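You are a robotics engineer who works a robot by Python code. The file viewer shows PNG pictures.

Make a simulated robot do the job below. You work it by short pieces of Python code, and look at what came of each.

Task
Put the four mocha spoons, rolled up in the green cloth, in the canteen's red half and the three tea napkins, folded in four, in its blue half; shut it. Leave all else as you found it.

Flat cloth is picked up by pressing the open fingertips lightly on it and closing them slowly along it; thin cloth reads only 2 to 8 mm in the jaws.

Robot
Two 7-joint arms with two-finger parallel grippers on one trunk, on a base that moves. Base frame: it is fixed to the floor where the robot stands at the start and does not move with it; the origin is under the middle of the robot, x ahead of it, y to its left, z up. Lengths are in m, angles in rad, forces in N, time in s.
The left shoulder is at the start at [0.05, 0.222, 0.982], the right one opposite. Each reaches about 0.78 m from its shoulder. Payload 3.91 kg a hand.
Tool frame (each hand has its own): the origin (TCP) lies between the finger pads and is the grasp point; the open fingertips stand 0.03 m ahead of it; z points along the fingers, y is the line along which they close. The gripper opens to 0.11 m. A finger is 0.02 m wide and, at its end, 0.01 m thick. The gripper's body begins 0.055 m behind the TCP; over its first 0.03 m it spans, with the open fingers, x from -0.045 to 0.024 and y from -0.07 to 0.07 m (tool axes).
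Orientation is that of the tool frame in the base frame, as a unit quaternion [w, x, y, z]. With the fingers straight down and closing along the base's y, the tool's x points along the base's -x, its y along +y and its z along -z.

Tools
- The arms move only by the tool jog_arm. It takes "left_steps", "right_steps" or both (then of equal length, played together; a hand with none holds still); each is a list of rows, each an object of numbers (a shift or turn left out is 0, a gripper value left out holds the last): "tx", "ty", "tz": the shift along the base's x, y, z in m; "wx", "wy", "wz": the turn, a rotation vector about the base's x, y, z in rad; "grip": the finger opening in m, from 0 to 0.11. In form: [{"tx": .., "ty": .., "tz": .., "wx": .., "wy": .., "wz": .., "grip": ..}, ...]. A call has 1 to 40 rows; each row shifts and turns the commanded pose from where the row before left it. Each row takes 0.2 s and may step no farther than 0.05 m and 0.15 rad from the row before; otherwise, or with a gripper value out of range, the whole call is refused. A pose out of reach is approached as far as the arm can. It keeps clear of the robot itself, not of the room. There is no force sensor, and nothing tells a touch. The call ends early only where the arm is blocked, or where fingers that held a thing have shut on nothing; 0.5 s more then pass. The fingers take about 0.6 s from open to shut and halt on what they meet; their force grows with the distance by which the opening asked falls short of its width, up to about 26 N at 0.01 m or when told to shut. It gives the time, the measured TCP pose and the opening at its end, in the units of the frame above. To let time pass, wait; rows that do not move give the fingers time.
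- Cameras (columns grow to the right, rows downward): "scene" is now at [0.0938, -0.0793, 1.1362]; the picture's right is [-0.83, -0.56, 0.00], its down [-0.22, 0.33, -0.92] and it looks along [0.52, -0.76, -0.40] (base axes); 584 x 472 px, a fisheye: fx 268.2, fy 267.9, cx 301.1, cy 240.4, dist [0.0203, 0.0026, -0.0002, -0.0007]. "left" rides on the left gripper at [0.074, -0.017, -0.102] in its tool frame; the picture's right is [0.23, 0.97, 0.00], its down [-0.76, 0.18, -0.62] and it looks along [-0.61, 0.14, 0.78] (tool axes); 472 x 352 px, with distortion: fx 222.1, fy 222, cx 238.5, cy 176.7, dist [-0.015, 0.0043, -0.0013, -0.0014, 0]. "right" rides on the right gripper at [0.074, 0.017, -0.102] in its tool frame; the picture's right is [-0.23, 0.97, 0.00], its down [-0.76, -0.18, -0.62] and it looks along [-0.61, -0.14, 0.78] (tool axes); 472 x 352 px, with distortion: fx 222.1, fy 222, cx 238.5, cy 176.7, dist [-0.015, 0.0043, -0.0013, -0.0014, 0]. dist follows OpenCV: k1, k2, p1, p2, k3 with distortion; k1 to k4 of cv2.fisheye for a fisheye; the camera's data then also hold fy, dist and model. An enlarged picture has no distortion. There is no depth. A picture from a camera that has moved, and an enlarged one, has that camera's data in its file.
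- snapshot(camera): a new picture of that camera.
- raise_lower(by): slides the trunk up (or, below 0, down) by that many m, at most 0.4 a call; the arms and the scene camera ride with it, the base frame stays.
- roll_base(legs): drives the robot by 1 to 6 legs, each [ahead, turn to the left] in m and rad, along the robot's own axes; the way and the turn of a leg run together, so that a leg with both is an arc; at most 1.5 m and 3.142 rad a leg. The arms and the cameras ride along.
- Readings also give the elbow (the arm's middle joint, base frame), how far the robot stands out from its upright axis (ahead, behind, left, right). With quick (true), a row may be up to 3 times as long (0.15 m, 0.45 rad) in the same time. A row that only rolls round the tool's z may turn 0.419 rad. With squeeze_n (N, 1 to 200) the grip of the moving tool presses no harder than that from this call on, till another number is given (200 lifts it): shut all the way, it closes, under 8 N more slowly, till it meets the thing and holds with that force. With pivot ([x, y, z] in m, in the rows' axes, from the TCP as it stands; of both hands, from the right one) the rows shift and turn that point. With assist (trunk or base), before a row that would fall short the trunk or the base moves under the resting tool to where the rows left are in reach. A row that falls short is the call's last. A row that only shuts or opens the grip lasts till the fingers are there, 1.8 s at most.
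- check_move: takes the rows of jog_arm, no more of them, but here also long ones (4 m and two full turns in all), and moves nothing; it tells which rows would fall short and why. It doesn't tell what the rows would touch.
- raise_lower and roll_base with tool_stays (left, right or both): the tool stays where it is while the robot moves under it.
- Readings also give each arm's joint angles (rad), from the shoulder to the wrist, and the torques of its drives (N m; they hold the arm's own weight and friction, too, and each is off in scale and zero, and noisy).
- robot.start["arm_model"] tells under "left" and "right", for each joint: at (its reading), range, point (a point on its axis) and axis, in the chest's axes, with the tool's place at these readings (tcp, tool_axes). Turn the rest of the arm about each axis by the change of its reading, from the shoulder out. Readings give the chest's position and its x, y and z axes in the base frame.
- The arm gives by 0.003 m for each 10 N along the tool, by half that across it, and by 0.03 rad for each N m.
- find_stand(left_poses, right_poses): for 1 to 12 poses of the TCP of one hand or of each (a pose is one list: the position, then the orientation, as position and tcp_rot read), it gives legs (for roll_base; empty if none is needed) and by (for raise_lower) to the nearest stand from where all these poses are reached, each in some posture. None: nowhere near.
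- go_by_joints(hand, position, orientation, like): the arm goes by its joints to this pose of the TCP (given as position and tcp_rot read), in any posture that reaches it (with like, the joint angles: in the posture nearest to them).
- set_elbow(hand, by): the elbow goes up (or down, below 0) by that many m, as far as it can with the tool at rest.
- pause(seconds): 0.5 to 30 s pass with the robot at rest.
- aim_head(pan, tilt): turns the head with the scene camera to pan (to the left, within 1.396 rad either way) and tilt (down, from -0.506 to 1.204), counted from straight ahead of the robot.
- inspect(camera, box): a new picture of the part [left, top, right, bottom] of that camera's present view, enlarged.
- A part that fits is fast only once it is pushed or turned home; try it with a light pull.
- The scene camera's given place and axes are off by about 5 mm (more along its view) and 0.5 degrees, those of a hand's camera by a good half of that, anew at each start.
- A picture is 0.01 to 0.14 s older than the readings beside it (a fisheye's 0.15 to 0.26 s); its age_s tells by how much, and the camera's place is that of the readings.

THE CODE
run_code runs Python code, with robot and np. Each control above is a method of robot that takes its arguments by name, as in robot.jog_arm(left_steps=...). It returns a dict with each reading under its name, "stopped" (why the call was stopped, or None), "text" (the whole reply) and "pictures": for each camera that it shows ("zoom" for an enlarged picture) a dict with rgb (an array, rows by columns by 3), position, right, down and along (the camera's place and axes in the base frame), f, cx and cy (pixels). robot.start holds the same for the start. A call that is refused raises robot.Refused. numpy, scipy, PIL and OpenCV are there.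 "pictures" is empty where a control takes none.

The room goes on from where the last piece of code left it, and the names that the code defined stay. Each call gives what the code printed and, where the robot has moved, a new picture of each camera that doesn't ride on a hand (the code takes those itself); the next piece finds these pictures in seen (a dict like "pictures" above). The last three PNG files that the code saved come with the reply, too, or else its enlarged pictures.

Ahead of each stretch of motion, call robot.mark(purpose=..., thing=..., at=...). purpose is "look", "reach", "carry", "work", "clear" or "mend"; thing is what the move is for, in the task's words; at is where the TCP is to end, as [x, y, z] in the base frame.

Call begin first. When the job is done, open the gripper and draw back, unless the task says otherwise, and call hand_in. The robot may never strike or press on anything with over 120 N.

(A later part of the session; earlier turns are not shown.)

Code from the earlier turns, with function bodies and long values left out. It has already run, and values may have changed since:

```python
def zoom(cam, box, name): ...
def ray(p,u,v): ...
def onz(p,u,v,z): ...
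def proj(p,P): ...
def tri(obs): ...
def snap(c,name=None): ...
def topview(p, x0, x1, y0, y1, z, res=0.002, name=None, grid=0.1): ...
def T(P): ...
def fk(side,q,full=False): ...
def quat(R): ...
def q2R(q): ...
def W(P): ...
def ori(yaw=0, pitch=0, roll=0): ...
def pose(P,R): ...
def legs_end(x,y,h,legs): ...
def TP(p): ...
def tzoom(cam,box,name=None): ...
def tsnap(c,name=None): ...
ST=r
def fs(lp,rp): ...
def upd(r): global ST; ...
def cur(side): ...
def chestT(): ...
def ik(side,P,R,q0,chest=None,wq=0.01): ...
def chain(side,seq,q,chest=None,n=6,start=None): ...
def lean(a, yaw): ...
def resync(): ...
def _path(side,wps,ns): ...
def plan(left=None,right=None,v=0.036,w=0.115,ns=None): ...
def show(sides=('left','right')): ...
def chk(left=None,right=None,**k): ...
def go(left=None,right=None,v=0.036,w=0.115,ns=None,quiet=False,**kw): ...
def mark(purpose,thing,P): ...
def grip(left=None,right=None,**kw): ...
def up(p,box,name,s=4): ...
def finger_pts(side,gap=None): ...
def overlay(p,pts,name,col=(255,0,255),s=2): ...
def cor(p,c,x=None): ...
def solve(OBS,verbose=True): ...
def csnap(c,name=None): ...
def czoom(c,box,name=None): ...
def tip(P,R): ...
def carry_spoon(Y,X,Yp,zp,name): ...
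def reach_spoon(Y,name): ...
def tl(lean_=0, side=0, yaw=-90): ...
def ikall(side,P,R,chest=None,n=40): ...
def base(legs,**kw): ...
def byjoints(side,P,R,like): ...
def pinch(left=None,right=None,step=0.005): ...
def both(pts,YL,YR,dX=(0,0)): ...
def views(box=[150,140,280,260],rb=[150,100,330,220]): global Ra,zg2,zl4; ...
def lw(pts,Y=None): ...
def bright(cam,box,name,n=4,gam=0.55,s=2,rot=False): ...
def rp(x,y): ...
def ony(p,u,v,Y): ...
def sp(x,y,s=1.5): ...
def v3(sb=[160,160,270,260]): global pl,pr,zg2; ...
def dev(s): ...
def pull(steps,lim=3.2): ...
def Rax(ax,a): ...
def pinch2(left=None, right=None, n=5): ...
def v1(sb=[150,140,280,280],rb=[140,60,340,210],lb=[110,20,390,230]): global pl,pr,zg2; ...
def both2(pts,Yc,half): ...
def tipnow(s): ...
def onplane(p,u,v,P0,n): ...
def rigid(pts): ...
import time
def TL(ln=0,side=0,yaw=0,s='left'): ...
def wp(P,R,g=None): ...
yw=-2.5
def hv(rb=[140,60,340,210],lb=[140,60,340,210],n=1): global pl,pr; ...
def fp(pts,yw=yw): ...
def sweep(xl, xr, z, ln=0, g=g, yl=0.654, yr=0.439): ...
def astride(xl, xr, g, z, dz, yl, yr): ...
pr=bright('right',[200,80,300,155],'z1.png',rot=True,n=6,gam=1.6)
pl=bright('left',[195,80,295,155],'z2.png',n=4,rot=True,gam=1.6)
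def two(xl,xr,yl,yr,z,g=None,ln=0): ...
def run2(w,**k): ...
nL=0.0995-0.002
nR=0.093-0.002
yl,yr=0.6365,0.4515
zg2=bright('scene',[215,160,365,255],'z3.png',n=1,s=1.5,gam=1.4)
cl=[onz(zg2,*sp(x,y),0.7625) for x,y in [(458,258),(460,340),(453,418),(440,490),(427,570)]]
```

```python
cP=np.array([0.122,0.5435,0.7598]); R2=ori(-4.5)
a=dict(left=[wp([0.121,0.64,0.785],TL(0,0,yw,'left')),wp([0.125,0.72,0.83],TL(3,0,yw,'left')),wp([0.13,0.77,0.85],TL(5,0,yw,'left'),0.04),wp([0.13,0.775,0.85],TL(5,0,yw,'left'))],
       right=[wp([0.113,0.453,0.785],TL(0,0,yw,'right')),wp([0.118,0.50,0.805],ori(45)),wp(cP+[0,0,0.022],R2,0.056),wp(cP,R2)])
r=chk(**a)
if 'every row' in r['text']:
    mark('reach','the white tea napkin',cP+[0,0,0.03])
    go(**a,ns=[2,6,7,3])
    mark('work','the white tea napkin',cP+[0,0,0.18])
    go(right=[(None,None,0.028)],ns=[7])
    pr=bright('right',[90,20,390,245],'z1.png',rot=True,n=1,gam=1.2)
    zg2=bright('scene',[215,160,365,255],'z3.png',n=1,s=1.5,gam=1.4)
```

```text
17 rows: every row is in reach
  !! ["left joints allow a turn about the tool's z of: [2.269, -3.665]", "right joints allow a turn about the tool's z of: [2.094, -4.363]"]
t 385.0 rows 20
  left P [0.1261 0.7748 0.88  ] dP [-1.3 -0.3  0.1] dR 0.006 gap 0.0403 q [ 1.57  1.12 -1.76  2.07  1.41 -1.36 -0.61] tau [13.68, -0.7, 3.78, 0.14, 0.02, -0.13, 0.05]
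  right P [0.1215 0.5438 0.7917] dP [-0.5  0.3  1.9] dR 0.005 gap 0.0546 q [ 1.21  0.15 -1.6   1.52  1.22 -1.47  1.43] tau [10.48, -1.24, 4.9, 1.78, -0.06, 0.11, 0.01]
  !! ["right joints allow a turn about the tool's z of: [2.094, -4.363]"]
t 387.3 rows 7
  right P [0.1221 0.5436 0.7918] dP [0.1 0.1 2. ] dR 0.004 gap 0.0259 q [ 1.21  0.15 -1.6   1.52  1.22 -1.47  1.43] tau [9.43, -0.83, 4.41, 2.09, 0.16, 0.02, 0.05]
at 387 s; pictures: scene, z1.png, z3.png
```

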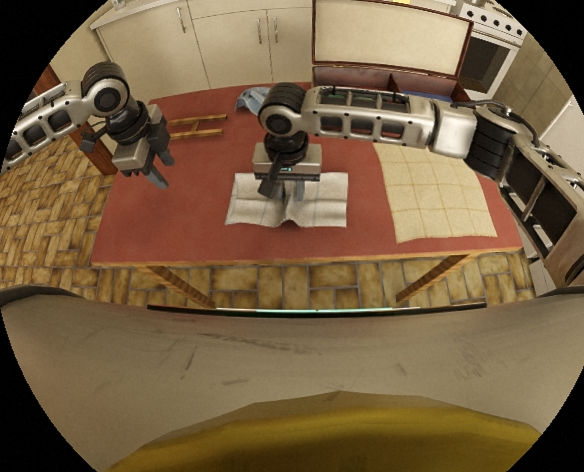

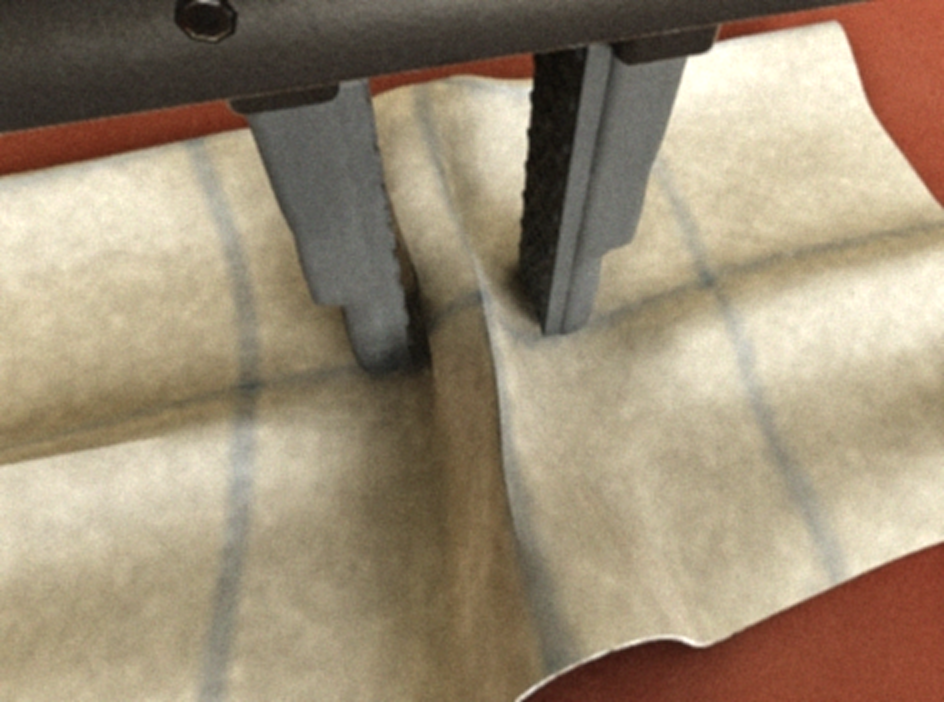

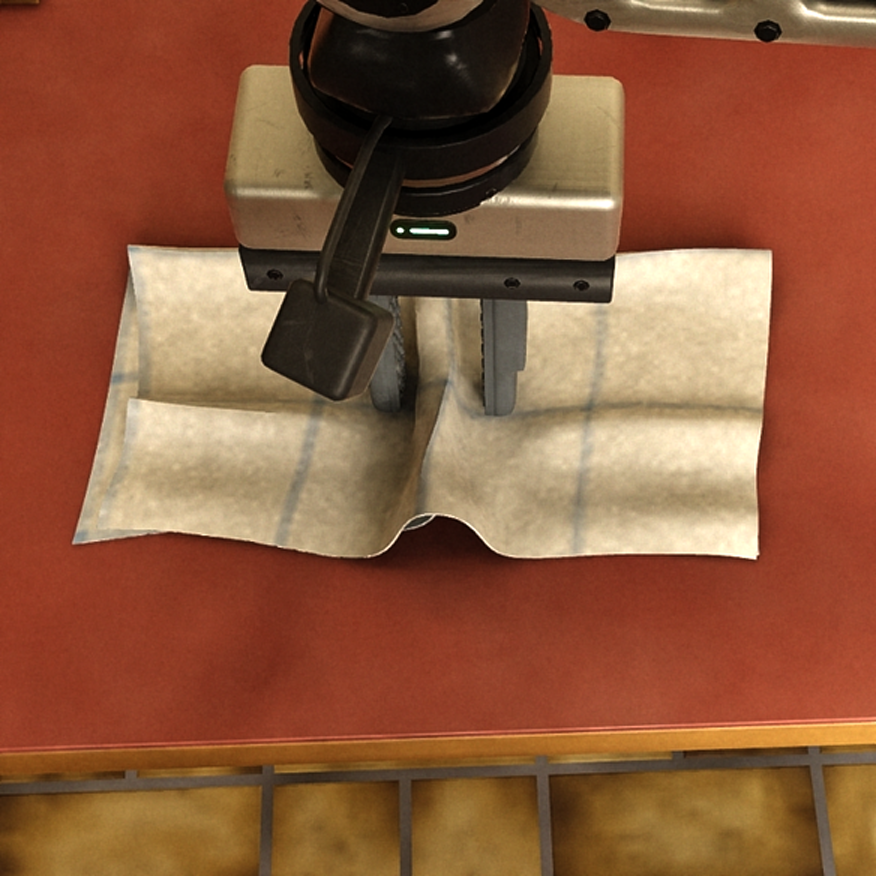

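```python
pinch2(None,[0,0,0],n=4)
if ST['right_finger_gap']>0.002:
    go(right=[wp(cP+[0,0,0.06],R2)],ns=[5])
pr=bright('right',[60,20,420,290],'z1.png',rot=True,n=1,gam=1.0)
pl=bright('left',[0,0,472,352],'z2.png',rot=True,n=1,gam=1.0)
zg2=bright('scene',[215,150,365,255],'z3.png',n=1,s=1.5,gam=1.2)
```

```text
!! ["right joints allow a turn about the tool's z of: [2.094, -4.363]"]
  right P [0.122  0.5438 0.7921] dP [0.  0.3 2.3] dR 0.007 gap 0.008 q [ 1.21  0.15 -1.6   1.52  1.21 -1.47  1.43] tau [9.67, -1.38, 4.63, 2.07, 0.21, 0.2, 0.02]
  !! ["right joints allow a turn about the tool's z of: [1.571, -4.363]"]
t 391.0 rows 5
  right P [0.1222 0.5435 0.8506] dP [0.2 0.  0.8] dR 0.006 gap 0.007 q [ 1.3   0.17 -1.51  1.6   1.3  -1.58  1.46] tau [11.66, -1.8, 6.13, 1.61, 0.05, 0.02, -0.03]
at 391 s; pictures: scene, z1.png, z2.png, z3.png
```

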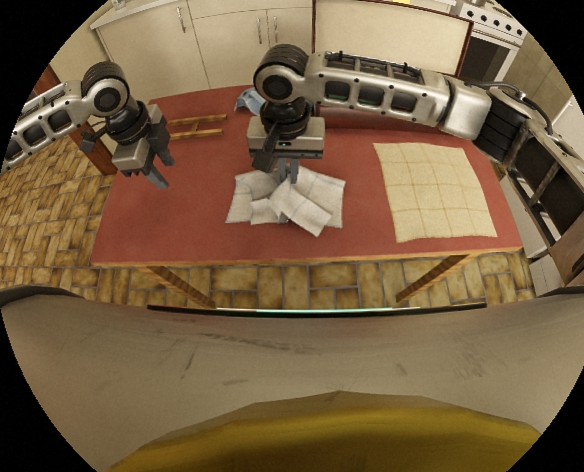

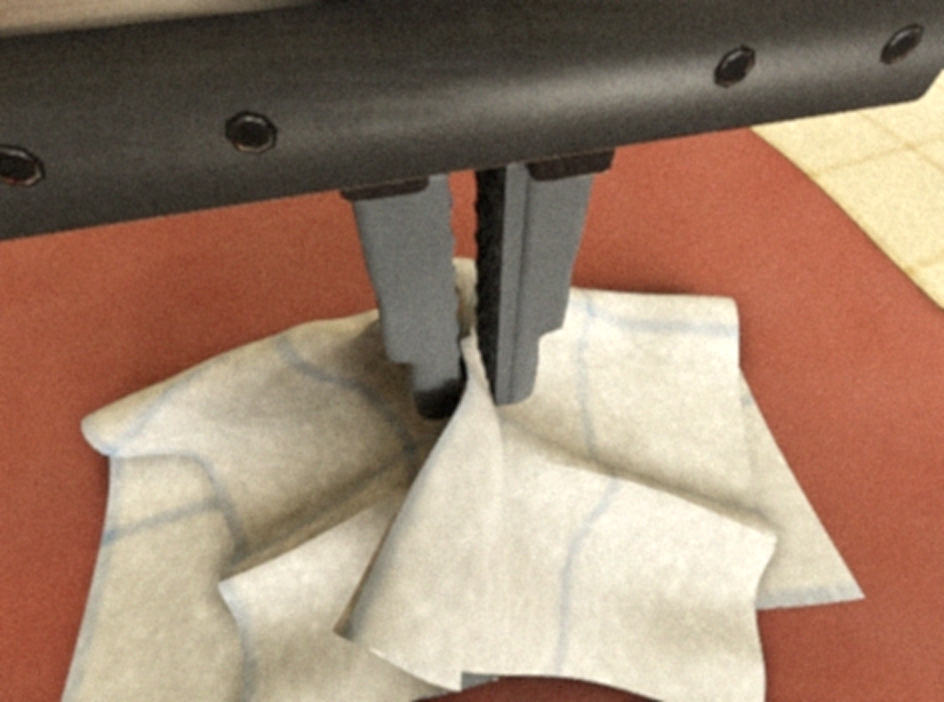

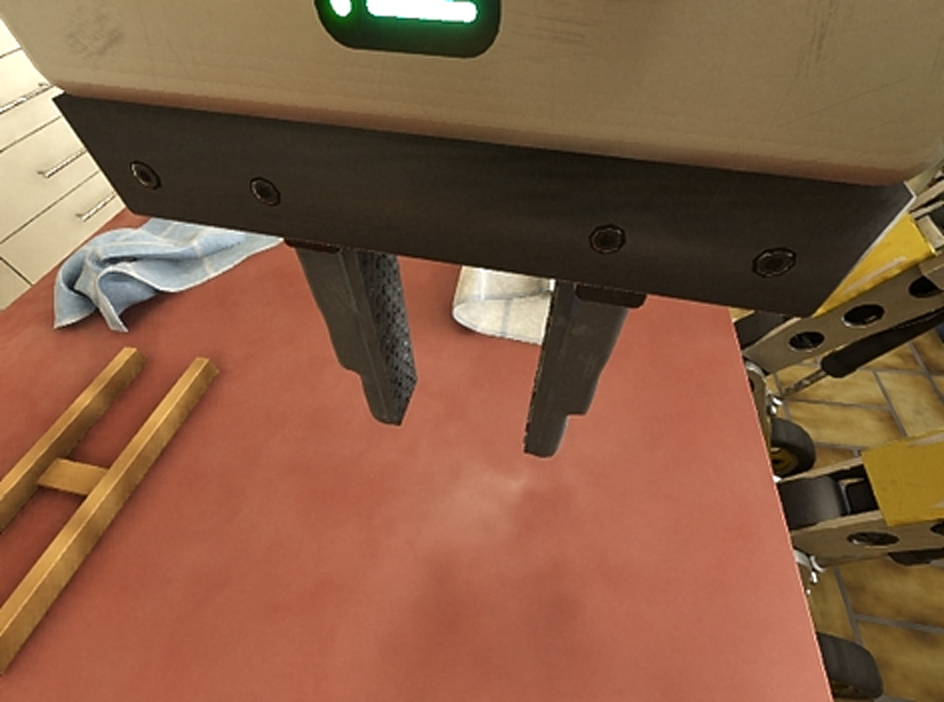

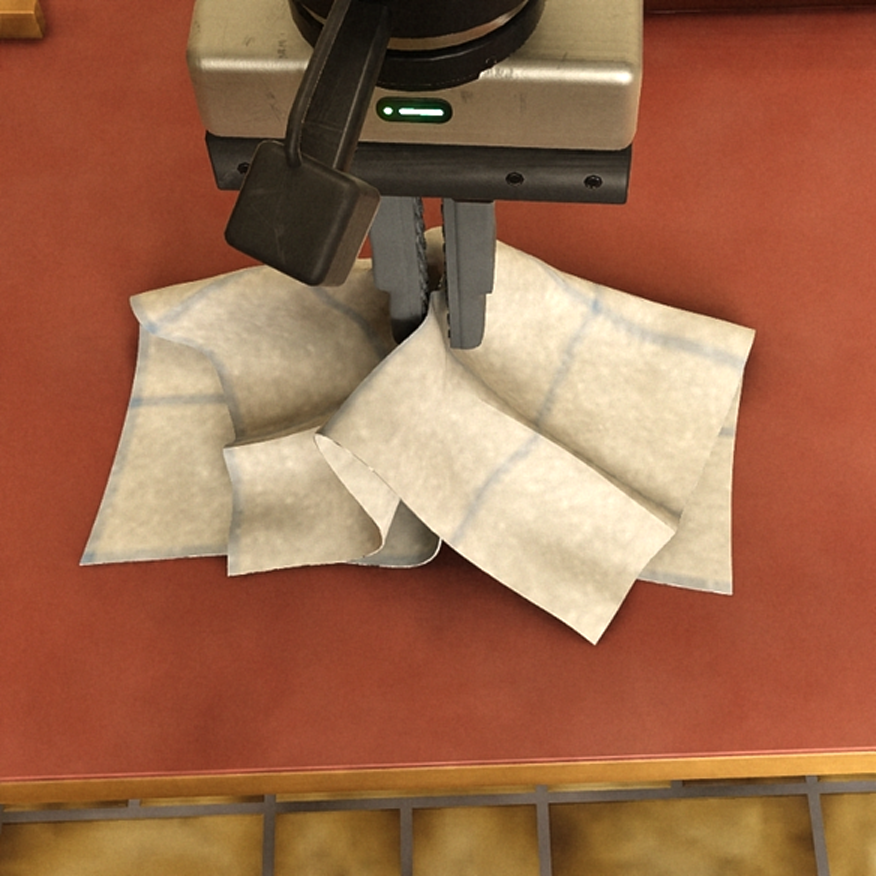

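```python
mark('mend','the white tea napkin',[0.225,0.535,0.82])
go(right=[wp([0.16,0.541,0.845],R2),wp([0.215,0.537,0.825],R2),wp([0.235,0.535,0.795],R2)],ns=[3,3,3],quiet=True)
go(right=[wp([0.235,0.535,0.797],R2,0.035),wp([0.21,0.52,0.845],ori(15),0.043)],ns=[3,4])
zg2=bright('scene',[205,130,375,265],'z3.png',n=1,s=1.5,gam=1.2)
```

```text
!! ["right joints allow a turn about the tool's z of: [1.92, -4.014]"]
  !! ["right joints allow a turn about the tool's z of: [2.269, -3.84]"]
t 400.5 rows 7
  right P [0.2103 0.52   0.8756] dP [0.3 0.  0.6] dR 0.003 gap 0.043 q [ 1.39  0.13 -1.48  1.24  1.38 -1.57  0.81] tau [13.26, -0.51, 6.12, 1.84, 0.11, -0.02, 0.03]
at 400 s; pictures: scene, z3.png
```

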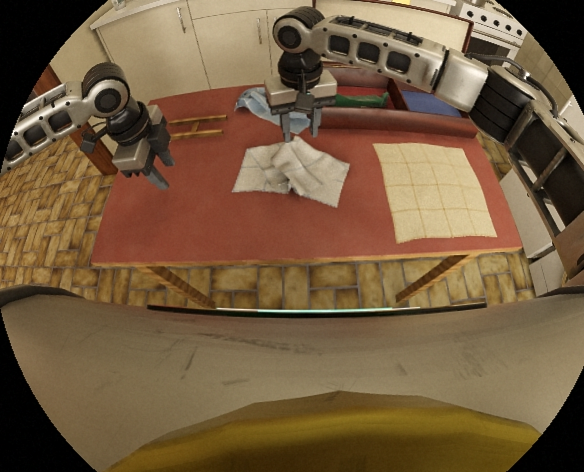

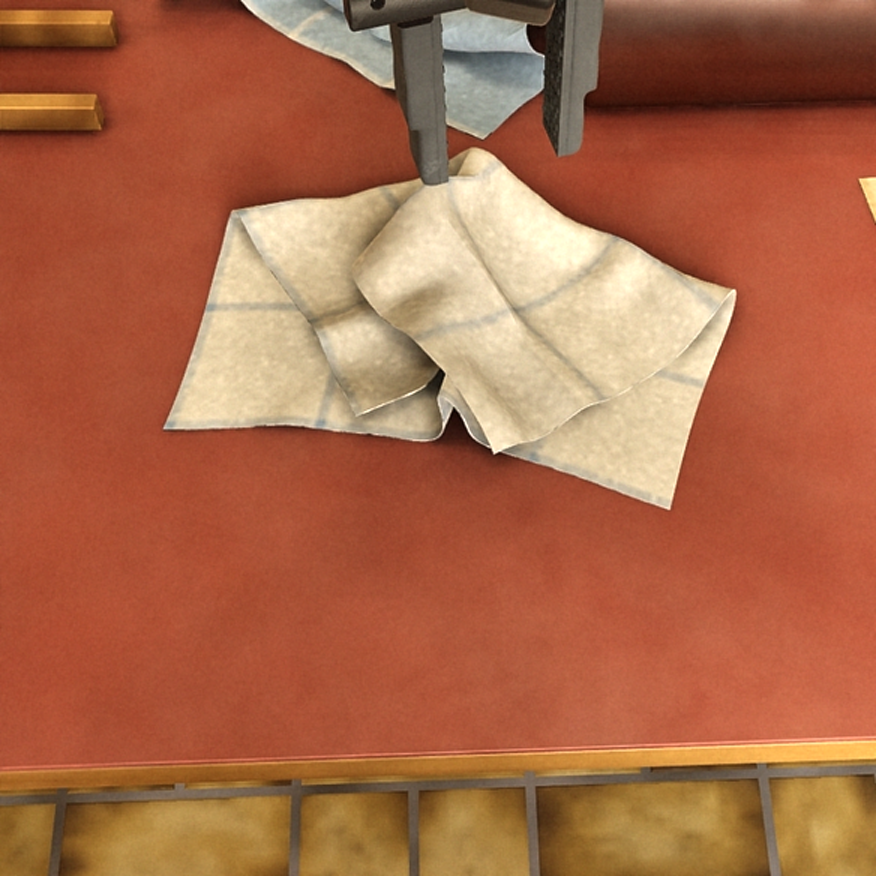

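```python
def S(x,y,z=0.7612,p=None): return onz(p or zg2,*sp(x,y),z)-[0.002,0,0]
def corner_pinch(c,e,s,inset=0.027,side=0.021):
    # c corner, e a point on the edge that the jaws close across, s a point on the other edge
    t=(e-c)[:2]; t/=np.linalg.norm(t); n=np.array([t[1],-t[0]])
    if n@(s-c)[:2]<0: n=-n
    return np.r_[c[:2]+t*side+n*inset,0.7595],np.degrees(np.arctan2(n[1],n[0]))
pL,ywL=corner_pinch(S(164,430),S(260,424),S(200,320)); pR,ywR=corner_pinch(S(670,509),S(590,480),S(700,400))
print(S(164,430),S(670,509),pL,ywL,pR,ywR)
Rl=TL(0,0,ywL,'left'); Rr=TL(0,0,ywR,'right')
a=dict(left=[wp([0.135,0.70,0.825],TL(2,0,ywL,'left'),0.043),wp(pL+[0,0,0.014],Rl,0.043)],
       right=[wp([0.14,0.46,0.825],ori(50),0.043),wp(pR+[0,0,0.014],Rr,0.043)])
r=chk(**a)
if 'every row' in r['text']:
    mark('mend','the white tea napkin',(pL+pR)/2+[0,0,0.03])
    go(**a,ns=[5,4]); hv(rb=[100,40,380,250],lb=[100,40,380,250])
```

```text
[0.1401 0.6664 0.7612] [0.0935 0.4512 0.7612] [0.168  0.6466 0.7595] 2.4383558455206837 [0.1269 0.4587 0.7595] -25.124949639651586
9 rows: every row is in reach
  !! ["left joints allow a turn about the tool's z of: [2.618, -3.491]", "right joints allow a turn about the tool's z of: [3.142, -3.142]"]
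t 402.9 rows 10
  left P [0.1669 0.6464 0.8031] dP [-1.1 -0.2 -0.4] dR 0.003 gap 0.0434 q [ 1.39  0.6  -1.76  1.68  1.38 -1.31 -0.37] tau [18.14, 0.45, 3.81, 0.65, -0.01, -0.06, 0.02]
  right P [0.1267 0.4587 0.8038] dP [-0.1  0.   0.3] dR 0.002 gap 0.043 q [ 1.27  0.42 -1.63  1.71  1.27 -1.43  0.15] tau [11.33, -0.78, 6.19, 1.76, 0.05, 0.06, 0.01]
at 403 s; pictures: scene, z1.png, z2.png
```

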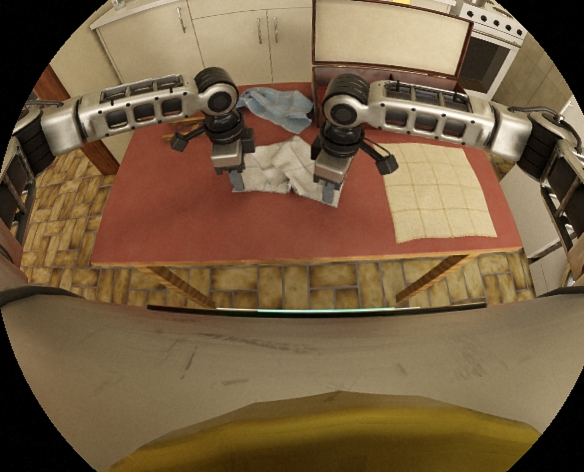

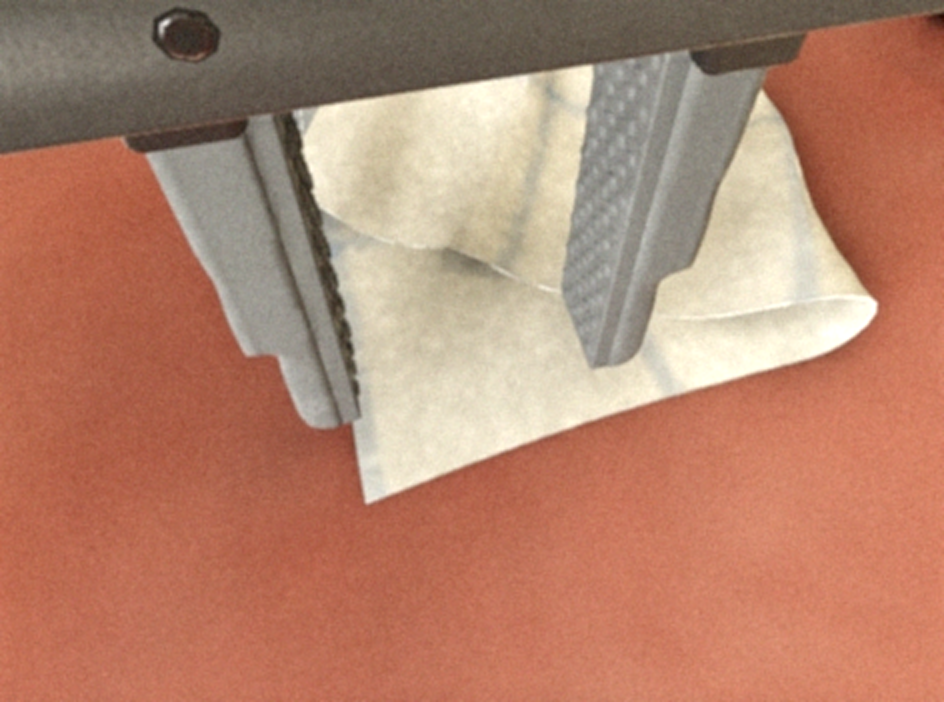

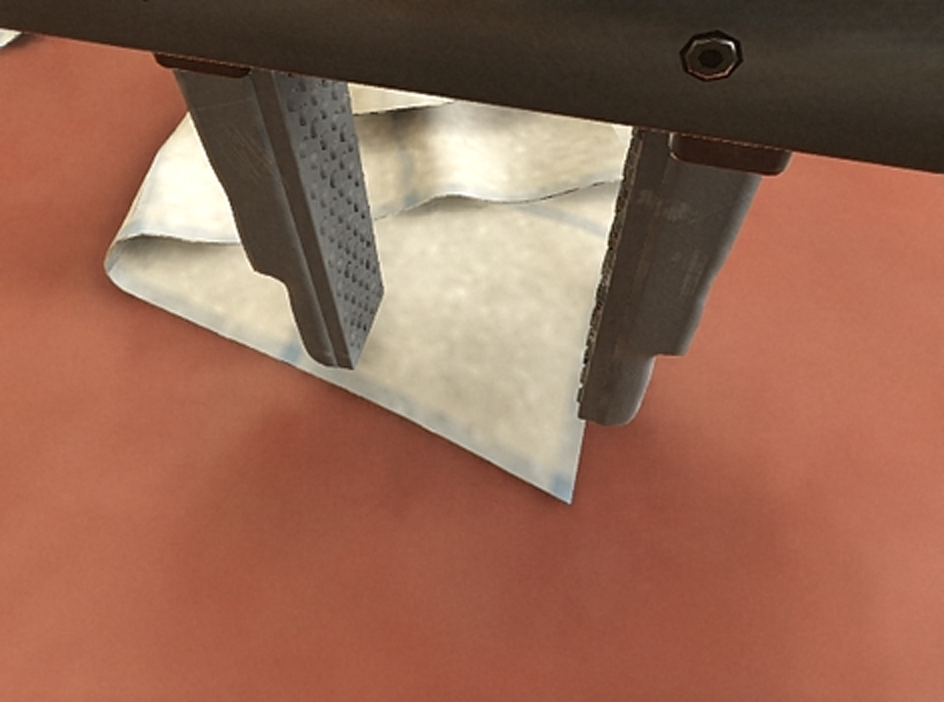

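```python
def H(p,x,y,z=0.7612): return onz(p,*rp(x,y),z)
pR2,ywR2=corner_pinch(H(pr,366,503),H(pr,335,250),H(pr,600,420),side=0.019); pL2,ywL2=corner_pinch(H(pl,571,504),H(pl,612,215),H(pl,330,385),side=0.023)
print(pR2,ywR2,pL2,ywL2,'side edges',H(pl,571,504),H(pl,330,385),H(pr,366,503),H(pr,600,420),'top layer edge R',H(pr,560,291,0.763),H(pr,665,318,0.765))
```

```text
[0.1278 0.4566 0.7595] -26.06568296964575 [0.1708 0.6446 0.7595] 3.213861963028604 side edges [0.1426 0.6661 0.7612] [0.1972 0.655  0.7612] [0.0952 0.4514 0.7612] [0.1426 0.4359 0.7612] top layer edge R [0.1571 0.4643 0.763 ] [0.1694 0.4435 0.765 ]
at 403 s; pictures: none, as the robot has not moved
```

```python
pL=pL2+[0,-0.003,0]; pR=pR2.copy(); Rl=TL(0,0,0,'left'); Rr=TL(0,0,-24,'right')
go(left=[wp(pL+[0,0,0.004],Rl),wp(pL,Rl)],right=[wp(pR+[0,0,0.004],Rr),wp(pR,Rr)],ns=[2,2],quiet=True)
def slowpinch(sides=('left','right'),n=8):
    go(**{s:[(None,None,0.012),(None,None,0.0)] for s in sides},ns=[n,2],quiet=True); return grip(**{s:0.0 for s in sides})
slowpinch()
if min(ST['left_finger_gap'],ST['right_finger_gap'])>0.0008:
    a=dict(left=[wp([0.165,0.646,0.82],TL(3,0,0,'left')),wp([0.16,0.648,0.92],TL(10,0,0,'left')),wp([0.15,0.649,1.015],TL(15,0,0,'left'))],
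           right=[wp([0.14,0.447,0.82],TL(3,0,-14,'right')),wp([0.155,0.439,0.92],TL(10,0,-3,'right')),wp([0.15,0.437,1.015],TL(15,0,0,'right'))])
    r=chk(**a)
    if 'every row' in r['text']: go(**a,ns=[4,5,5])
hv(rb=[60,20,420,290],lb=[60,20,420,290])
zg2=bright('scene',[190,40,400,250],'z3.png',n=1,s=1.5,gam=1.0)
```

```text
!! ["left joints allow a turn about the tool's z of: [2.443, -3.491]", "right joints allow a turn about the tool's z of: [3.316, -3.142]"]
  !! ["left joints allow a turn about the tool's z of: [2.443, -3.491]", "right joints allow a turn about the tool's z of: [3.316, -3.142]"]
  left P [0.1703 0.6414 0.7911] dP [-0.5 -0.2  1.6] dR 0.002 gap 0.0021 q [ 1.37  0.58 -1.76  1.64  1.37 -1.28 -0.43] tau [15.79, -0.16, 3.16, 0.16, 0.04, 0.05, 0.01]
  right P [0.1273 0.4571 0.7914] dP [-0.5  0.5  1.9] dR 0.005 gap 0.0021 q [ 1.25  0.42 -1.64  1.69  1.25 -1.41  0.12] tau [10.26, -0.15, 4.99, 1.29, -0.26, 0.16, -0.01]
8 rows: every row is in reach
  !! ["left joints allow a turn about the tool's z of: [2.618, -3.142]", "right joints allow a turn about the tool's z of: [3.142, -2.618]"]
t 448.6 rows 14
  left P [0.1412 0.6489 1.0438] dP [-1.  -0.1 -0.2] dR 0.005 gap 0.0021 q [ 1.84  0.73 -1.52  2.02  1.61 -1.64 -0.24] tau [16.64, -0.15, 3.66, -1.63, -0.25, -0.1, -0.04]
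  right P [0.1419 0.4375 1.045 ] dP [-0.3  0.5  1. ] dR 0.005 gap 0.0021 q [ 1.73  0.52 -1.39  1.92  1.53 -1.71 -0.22] tau [11.47, 0.24, 5.96, -0.56, -0.38, 0.19, 0.03]
at 450 s; pictures: scene, z1.png, z2.png, z3.png
```

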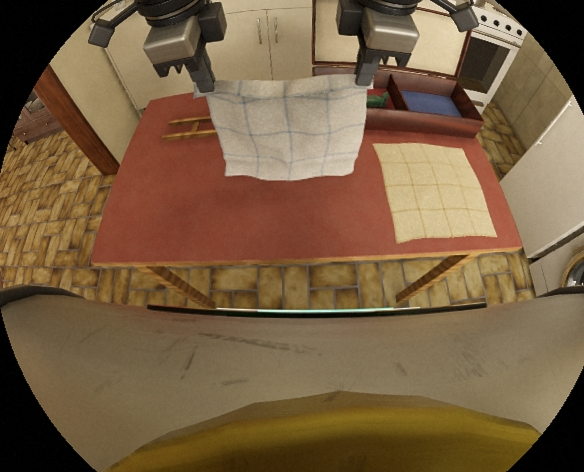

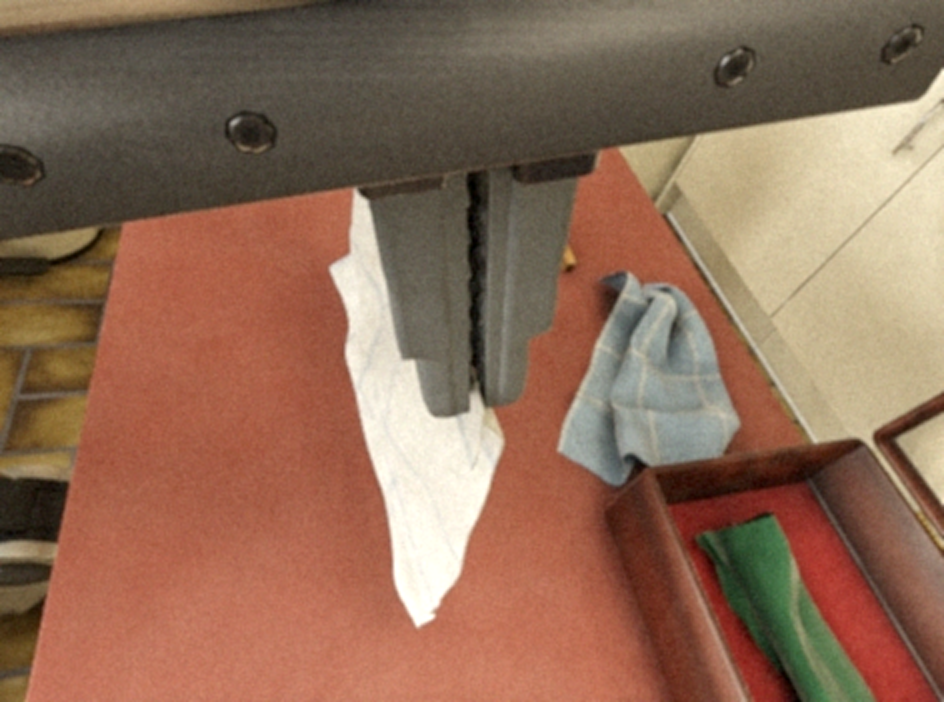

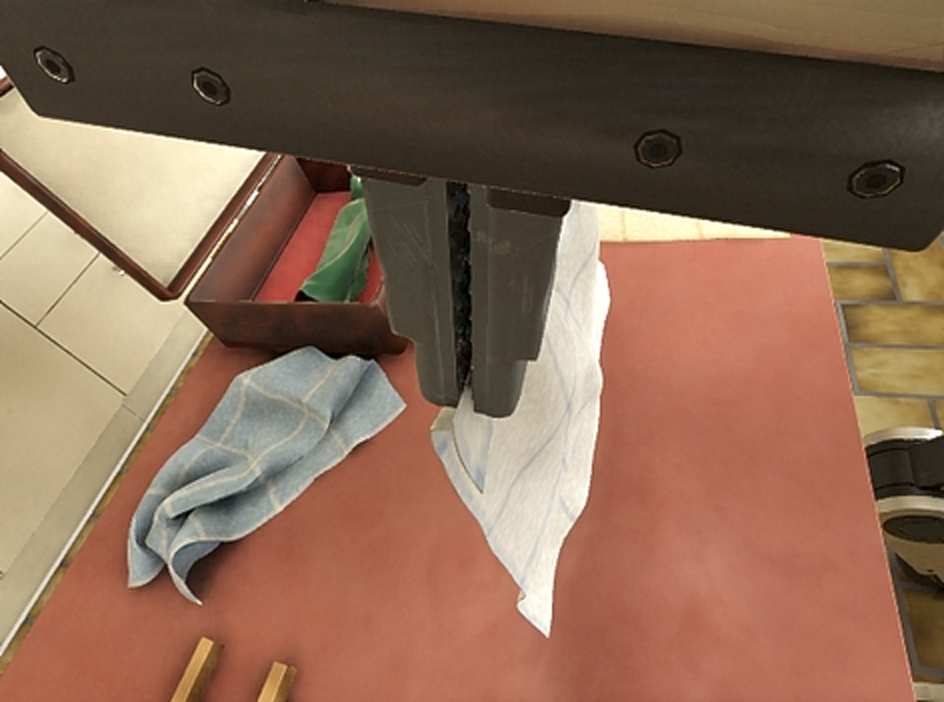

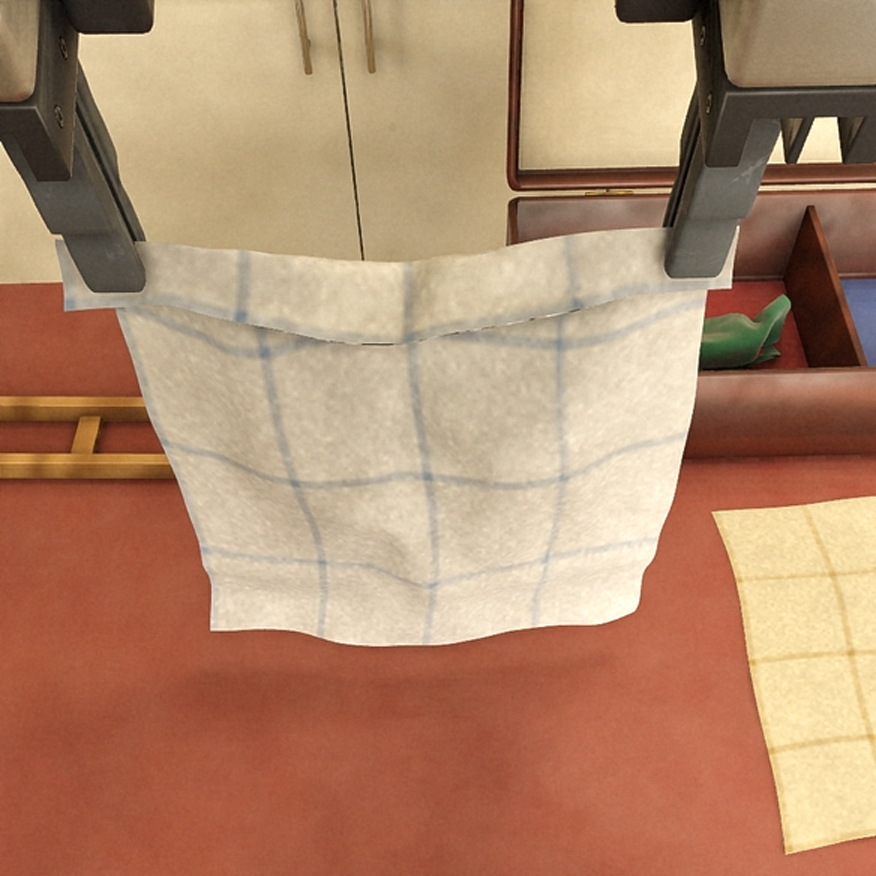

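```python
print('bottom L',tri([(pl,*rp(549,638)),(zg2,*sp(211,630))]),'bottom R',tri([(pr,*rp(418,627)),(zg2,*sp(632,615))]))
print('apex L',tri([(pl,*rp(432,428)),(zg2,*sp(56,240))]),'tail L',tri([(pl,*rp(482,493)),(zg2,*sp(65,310))]))
def pair(pts,half):
    # pts: (x,y,z,phi,lean,splay[,grip[,half]]) of the pair's centre
    wl=[];wr=[]
    for x,y,z,ph,ln,spl,*e in pts:
        g=e[0] if e else None; h=e[1] if len(e)>1 else half
        v=np.array([-np.sin(np.radians(ph)),np.cos(np.radians(ph)),0])*h
        wl.append(wp(np.array([x,y,z])+v,TL(ln,-spl,ph,'left'),g)); wr.append(wp(np.array([x,y,z])-v,TL(ln,spl,ph,'right'),g))
    return dict(left=wl,right=wr)
for sg,Y0 in ((1,0.45),(-1,0.585)):
    f=lambda s,h,ln:(0.145,Y0+sg*s,0.762+h,90*sg,ln,0)
    pts=[(0.148,(0.543+Y0)/2,1.012,45*sg,5,0),f(-0.01,0.24,0),f(0.03,0.205,0),f(0.147,0.086,0),f(0.081,0.043,8),f(0.04,0.008,12)]
    t0=time.time(); r=chk(**pair(pts,0.106)); print(time.time()-t0)
```

```text
bottom L (array([0.1596, 0.673 , 0.796 ]), [0.0036, 0.0036]) bottom R (array([0.1746, 0.4195, 0.7814]), [0.0043, 0.0043])
apex L (array([0.1528, 0.6681, 1.0236]), [0.0008, 0.0008]) tail L (array([0.1453, 0.6732, 1.0021]), [0.0, 0.0])
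27 rows: every row is in reach
1.0459554195404053
27 rows: every row is in reach
0.1097714900970459
at 451 s; pictures: scene
```

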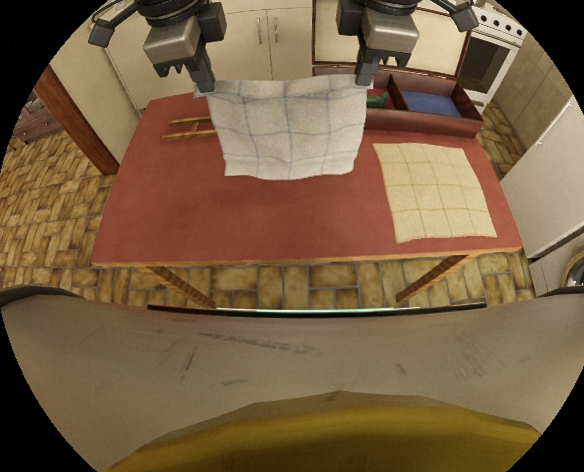

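```python
sg,Y0=-1,0.575
f=lambda s,h,ln,g=None:(0.148,Y0+sg*s,0.762+h,90*sg,ln,0,g)
pts=[(0.149,0.59,1.012,45*sg,6,0),f(-0.05,0.242,0),f(-0.02,0.228,0),f(0.025,0.215,0),f(0.147,0.09,0),f(0.081,0.045,8),f(0.04,0.008,12)]
r=chk(**pair(pts,0.107))
if 'every row' in r['text']:
    mark('work','the white tea napkin',[0.148,0.54,0.80])
    go(**pair(pts[:4],0.107),ns=[8,8,3,4])
    hv(rb=[60,20,420,290],lb=[60,20,420,290])
    zg2=bright('scene',[190,60,400,270],'z3.png',n=1,s=1.5,gam=1.0)
```

```text
28 rows: every row is in reach
  !! ["left joints allow a turn about the tool's z of: [0.698, -5.236]", "right joints allow a turn about the tool's z of: [1.745, -4.712]"]
t 455.8 rows 23
  left P [0.2538 0.55   1.0068] dP [-1.2 -0.  -0.2] dR 0.005 gap 0.0021 q [ 1.71  0.19 -1.54  1.11  1.67 -1.68 -2.17] tau [21.1, 0.45, 3.85, -0.81, -0.08, -0.03, 0.12]
  right P [0.0401 0.5497 1.007 ] dP [-0.9 -0.3  0. ] dR 0.005 gap 0.0021 q [ 1.8   0.18 -1.53  1.88  1.81 -1.57  1.68] tau [10.21, 0.54, 6.14, -1.12, -0.02, 0.11, 0.02]
at 456 s; pictures: scene, z1.png, z2.png, z3.png
```

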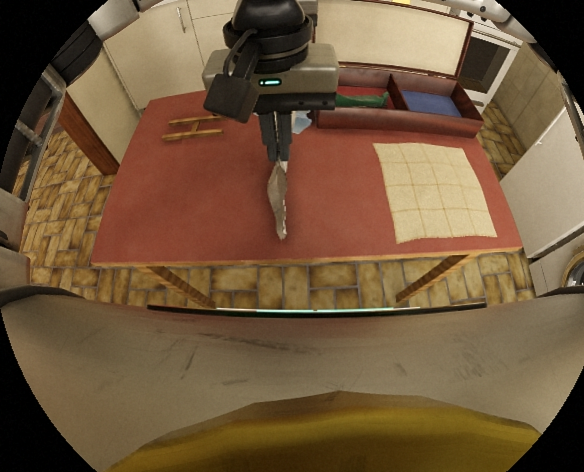

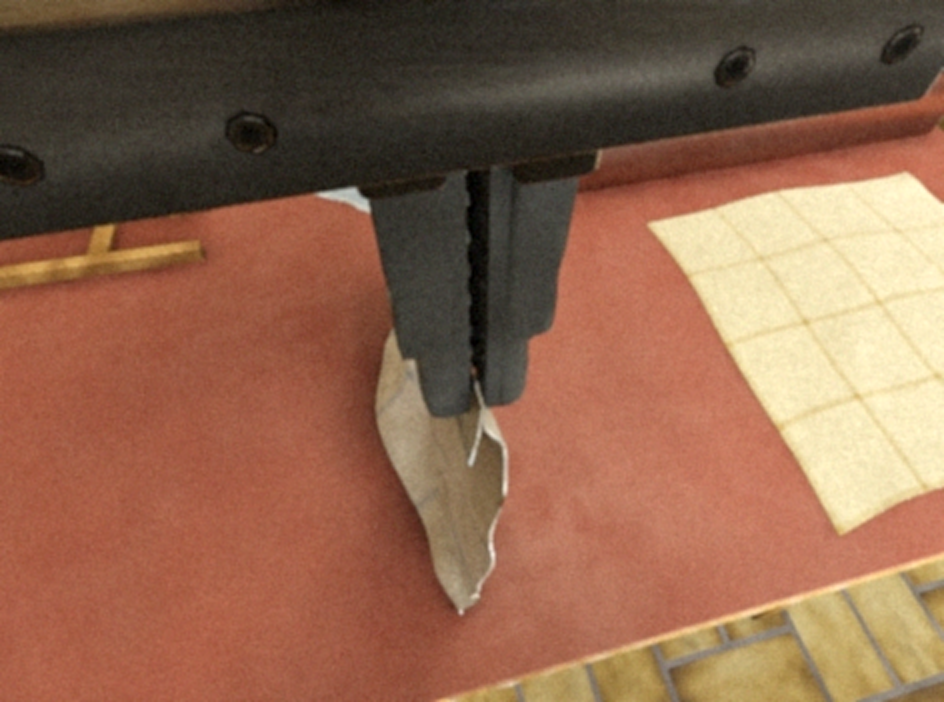

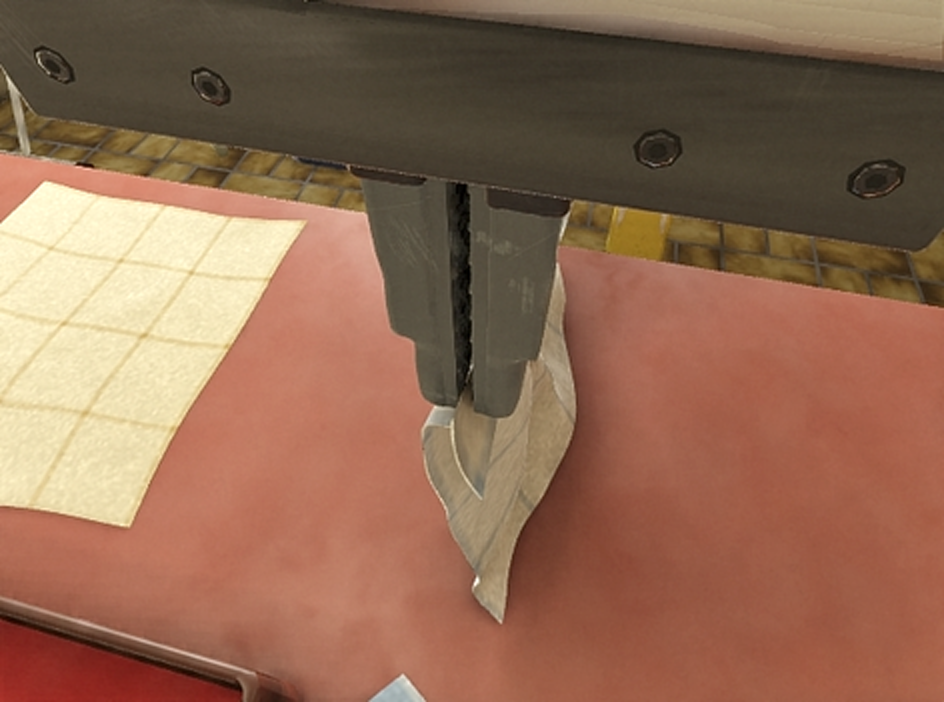

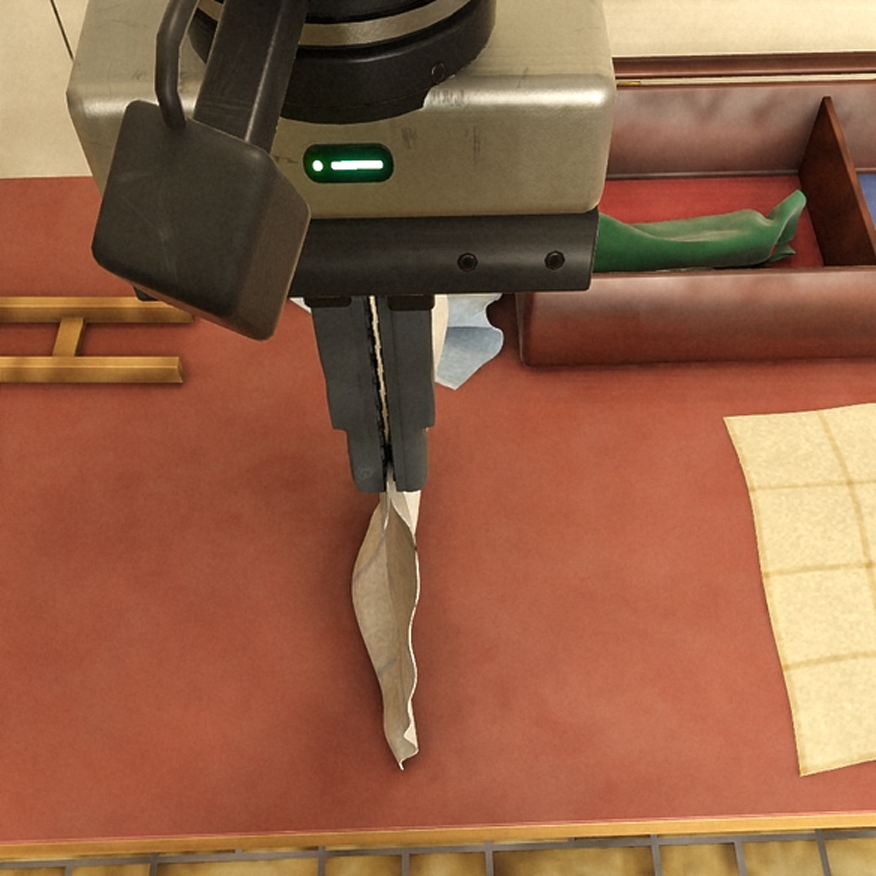

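```python
print(tri([(pr,*rp(461,613)),(zg2,*sp(402,770))]),H(pl,502,623),S(352,580))
go(**pair([f(0.065,0.188,0),f(0.15,0.098,0)],0.107),ns=[3,6])
hv(rb=[60,20,420,290],lb=[60,20,420,290])
zg2=bright('scene',[220,110,390,280],'z3.png',n=1,s=1.5,gam=1.0)
```

```text
(array([0.0256, 0.5613, 0.7577]), [0.0003, 0.0003]) [0.2744 0.5678 0.7612] [0.15   0.5912 0.7612]
  !! ["left joints allow a turn about the tool's z of: [0.698, -5.236]", "right joints allow a turn about the tool's z of: [1.396, -4.538]"]
t 458.4 rows 9
  left P [0.2538 0.4254 0.8901] dP [-1.2  0.4  0.1] dR 0.005 gap 0.0021 q [ 1.5  -0.29 -1.61  0.56  1.54 -1.5  -2.26] tau [22.22, -0.38, 2.07, 0.27, 0.0, 0.06, 0.07]
  right P [0.0405 0.4246 0.8903] dP [-0.5 -0.4  0.3] dR 0.004 gap 0.0021 q [ 1.61  0.61 -1.76  2.19  1.49 -1.41  1.55] tau [9.93, -0.65, 5.71, 0.38, 0.03, 0.0, 0.03]
at 458 s; pictures: scene, z1.png, z2.png, z3.png
```

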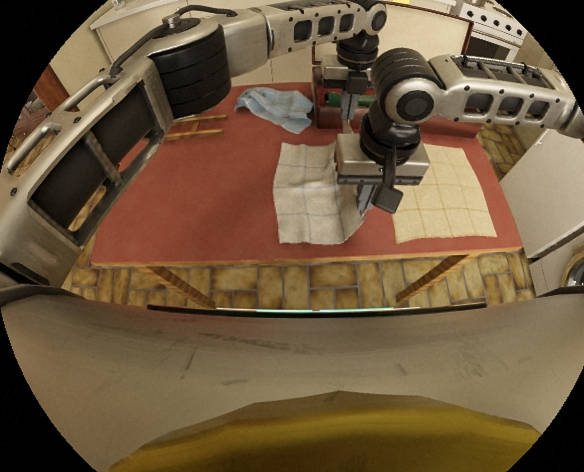

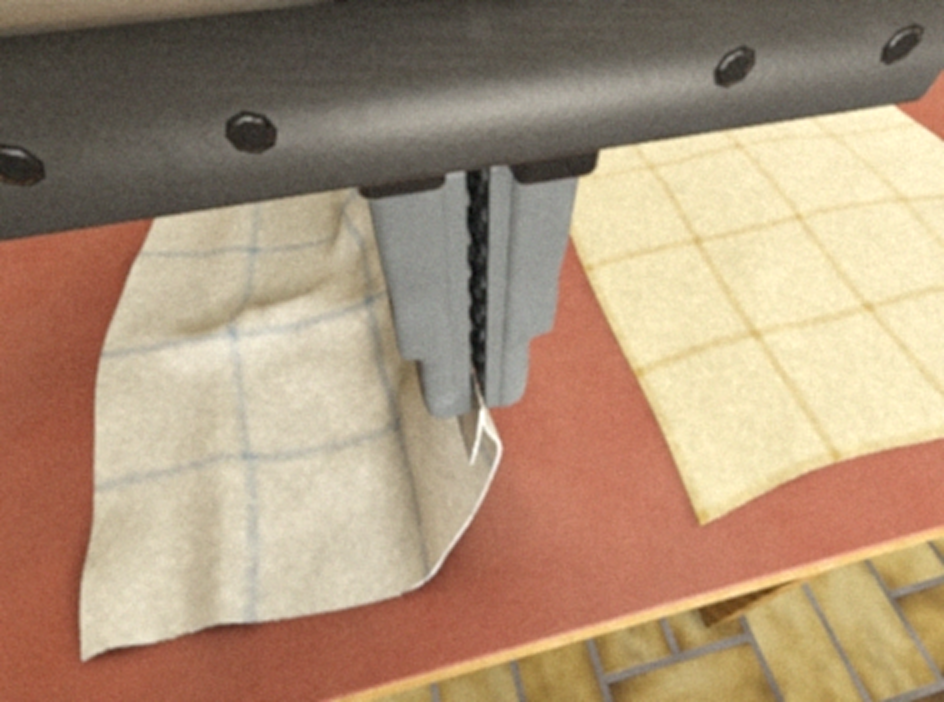

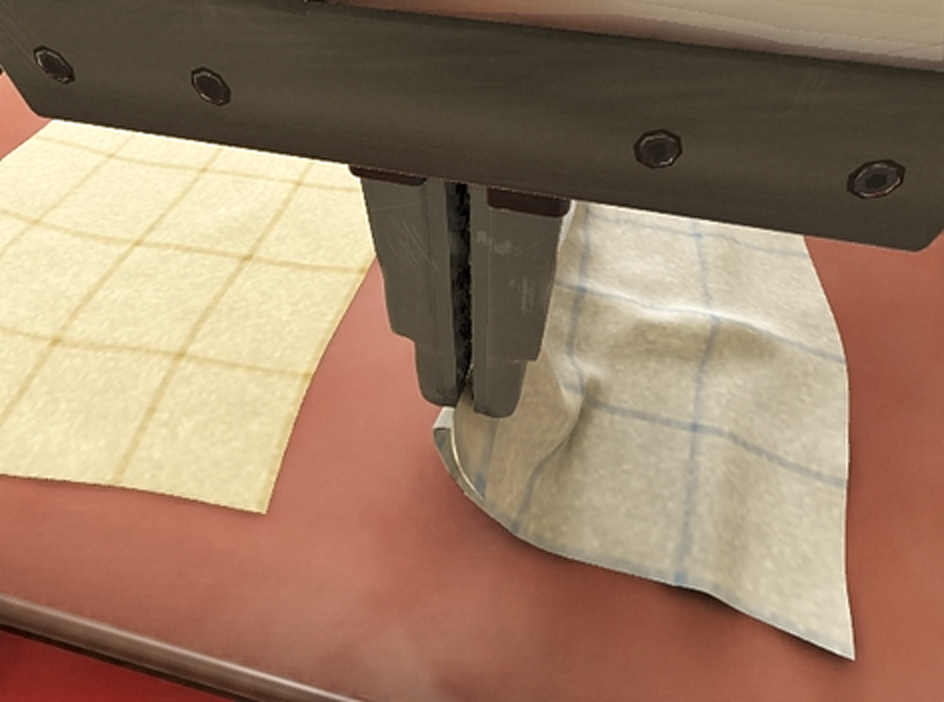

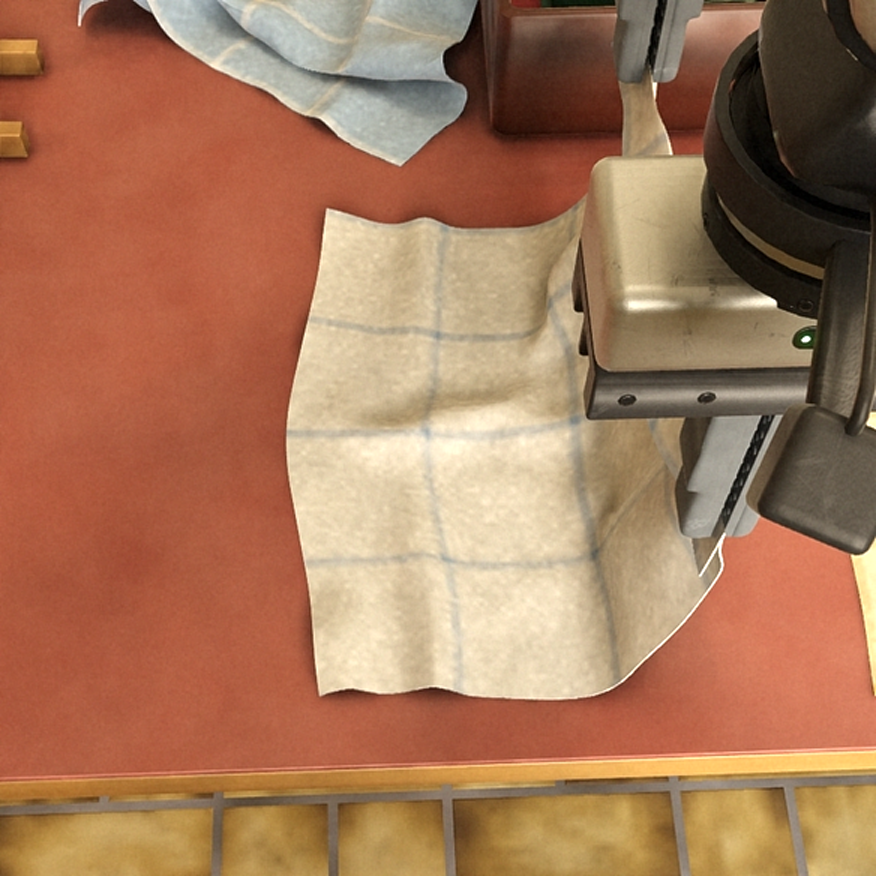

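```python
cN=H(pr,83,660,0.763); cF=H(pl,855,660,0.762)
print('corners',cN,cF,'mid hem',S(287,435),'quarter line',H(pr,250,622,0.762),H(pl,680,584,0.762))
print('centre line ends',tri([(pr,*rp(427,582)),(zg2,*sp(618,684))]),H(pl,518,533,0.768),'mid',tri([(pr,*rp(370,300)),(zg2,*sp(575,422))]))
```

```text
corners [0.0206 0.5644 0.763 ] [0.2757 0.5614 0.762 ] mid hem [0.1454 0.5789 0.7612] quarter line [0.0196 0.51   0.762 ] [0.2654 0.5034 0.762 ]
centre line ends (array([0.0146, 0.4468, 0.7781]), [0.0001, 0.0001]) [0.2632 0.4426 0.768 ] mid (array([0.142 , 0.4524, 0.7743]), [0.001, 0.001])
at 458 s; pictures: none, as the robot has not moved
```

```python
ff=lambda d,h,ln,g=None:(0.149,0.437+d,0.762+h,-90,ln,0,g)
pts=[ff(-0.006,0.091,0),ff(0.016,0.079,-3),ff(0.052,0.048,-10),ff(0.08,0.029,-16),ff(0.097,0.019,-18)]
r=chk(**pair(pts,0.107))
if 'every row' in r['text']:
    go(**pair(pts,0.107),ns=[2,2,3,3,3])
    hv(rb=[90,30,390,255],lb=[90,30,390,255])
    zg2=bright('scene',[220,110,390,280],'z3.png',n=1,s=1.5,gam=1.0)
```

```text
6 rows: every row is in reach
  !! ["left joints allow a turn about the tool's z of: [0.698, -5.236]", "right joints allow a turn about the tool's z of: [2.094, -4.712]"]
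t 461.4 rows 13
  left P [0.2554 0.5251 0.8097] dP [-0.6  0.3  0.2] dR 0.004 gap 0.0024 q [ 1.4  -0.17 -1.82  0.65  1.44 -1.54 -2.24] tau [21.42, -0.98, 2.35, -1.05, -0.22, -0.46, 0.01]
  right P [0.0418 0.5249 0.8101] dP [-0.2  0.1  0.6] dR 0.004 gap 0.0021 q [ 1.34  0.44 -1.8   2.01  1.23 -1.06  1.59] tau [10.01, -0.46, 6.0, 2.17, -0.07, 0.4, 0.01]
at 461 s; pictures: scene, z1.png, z2.png, z3.png
```

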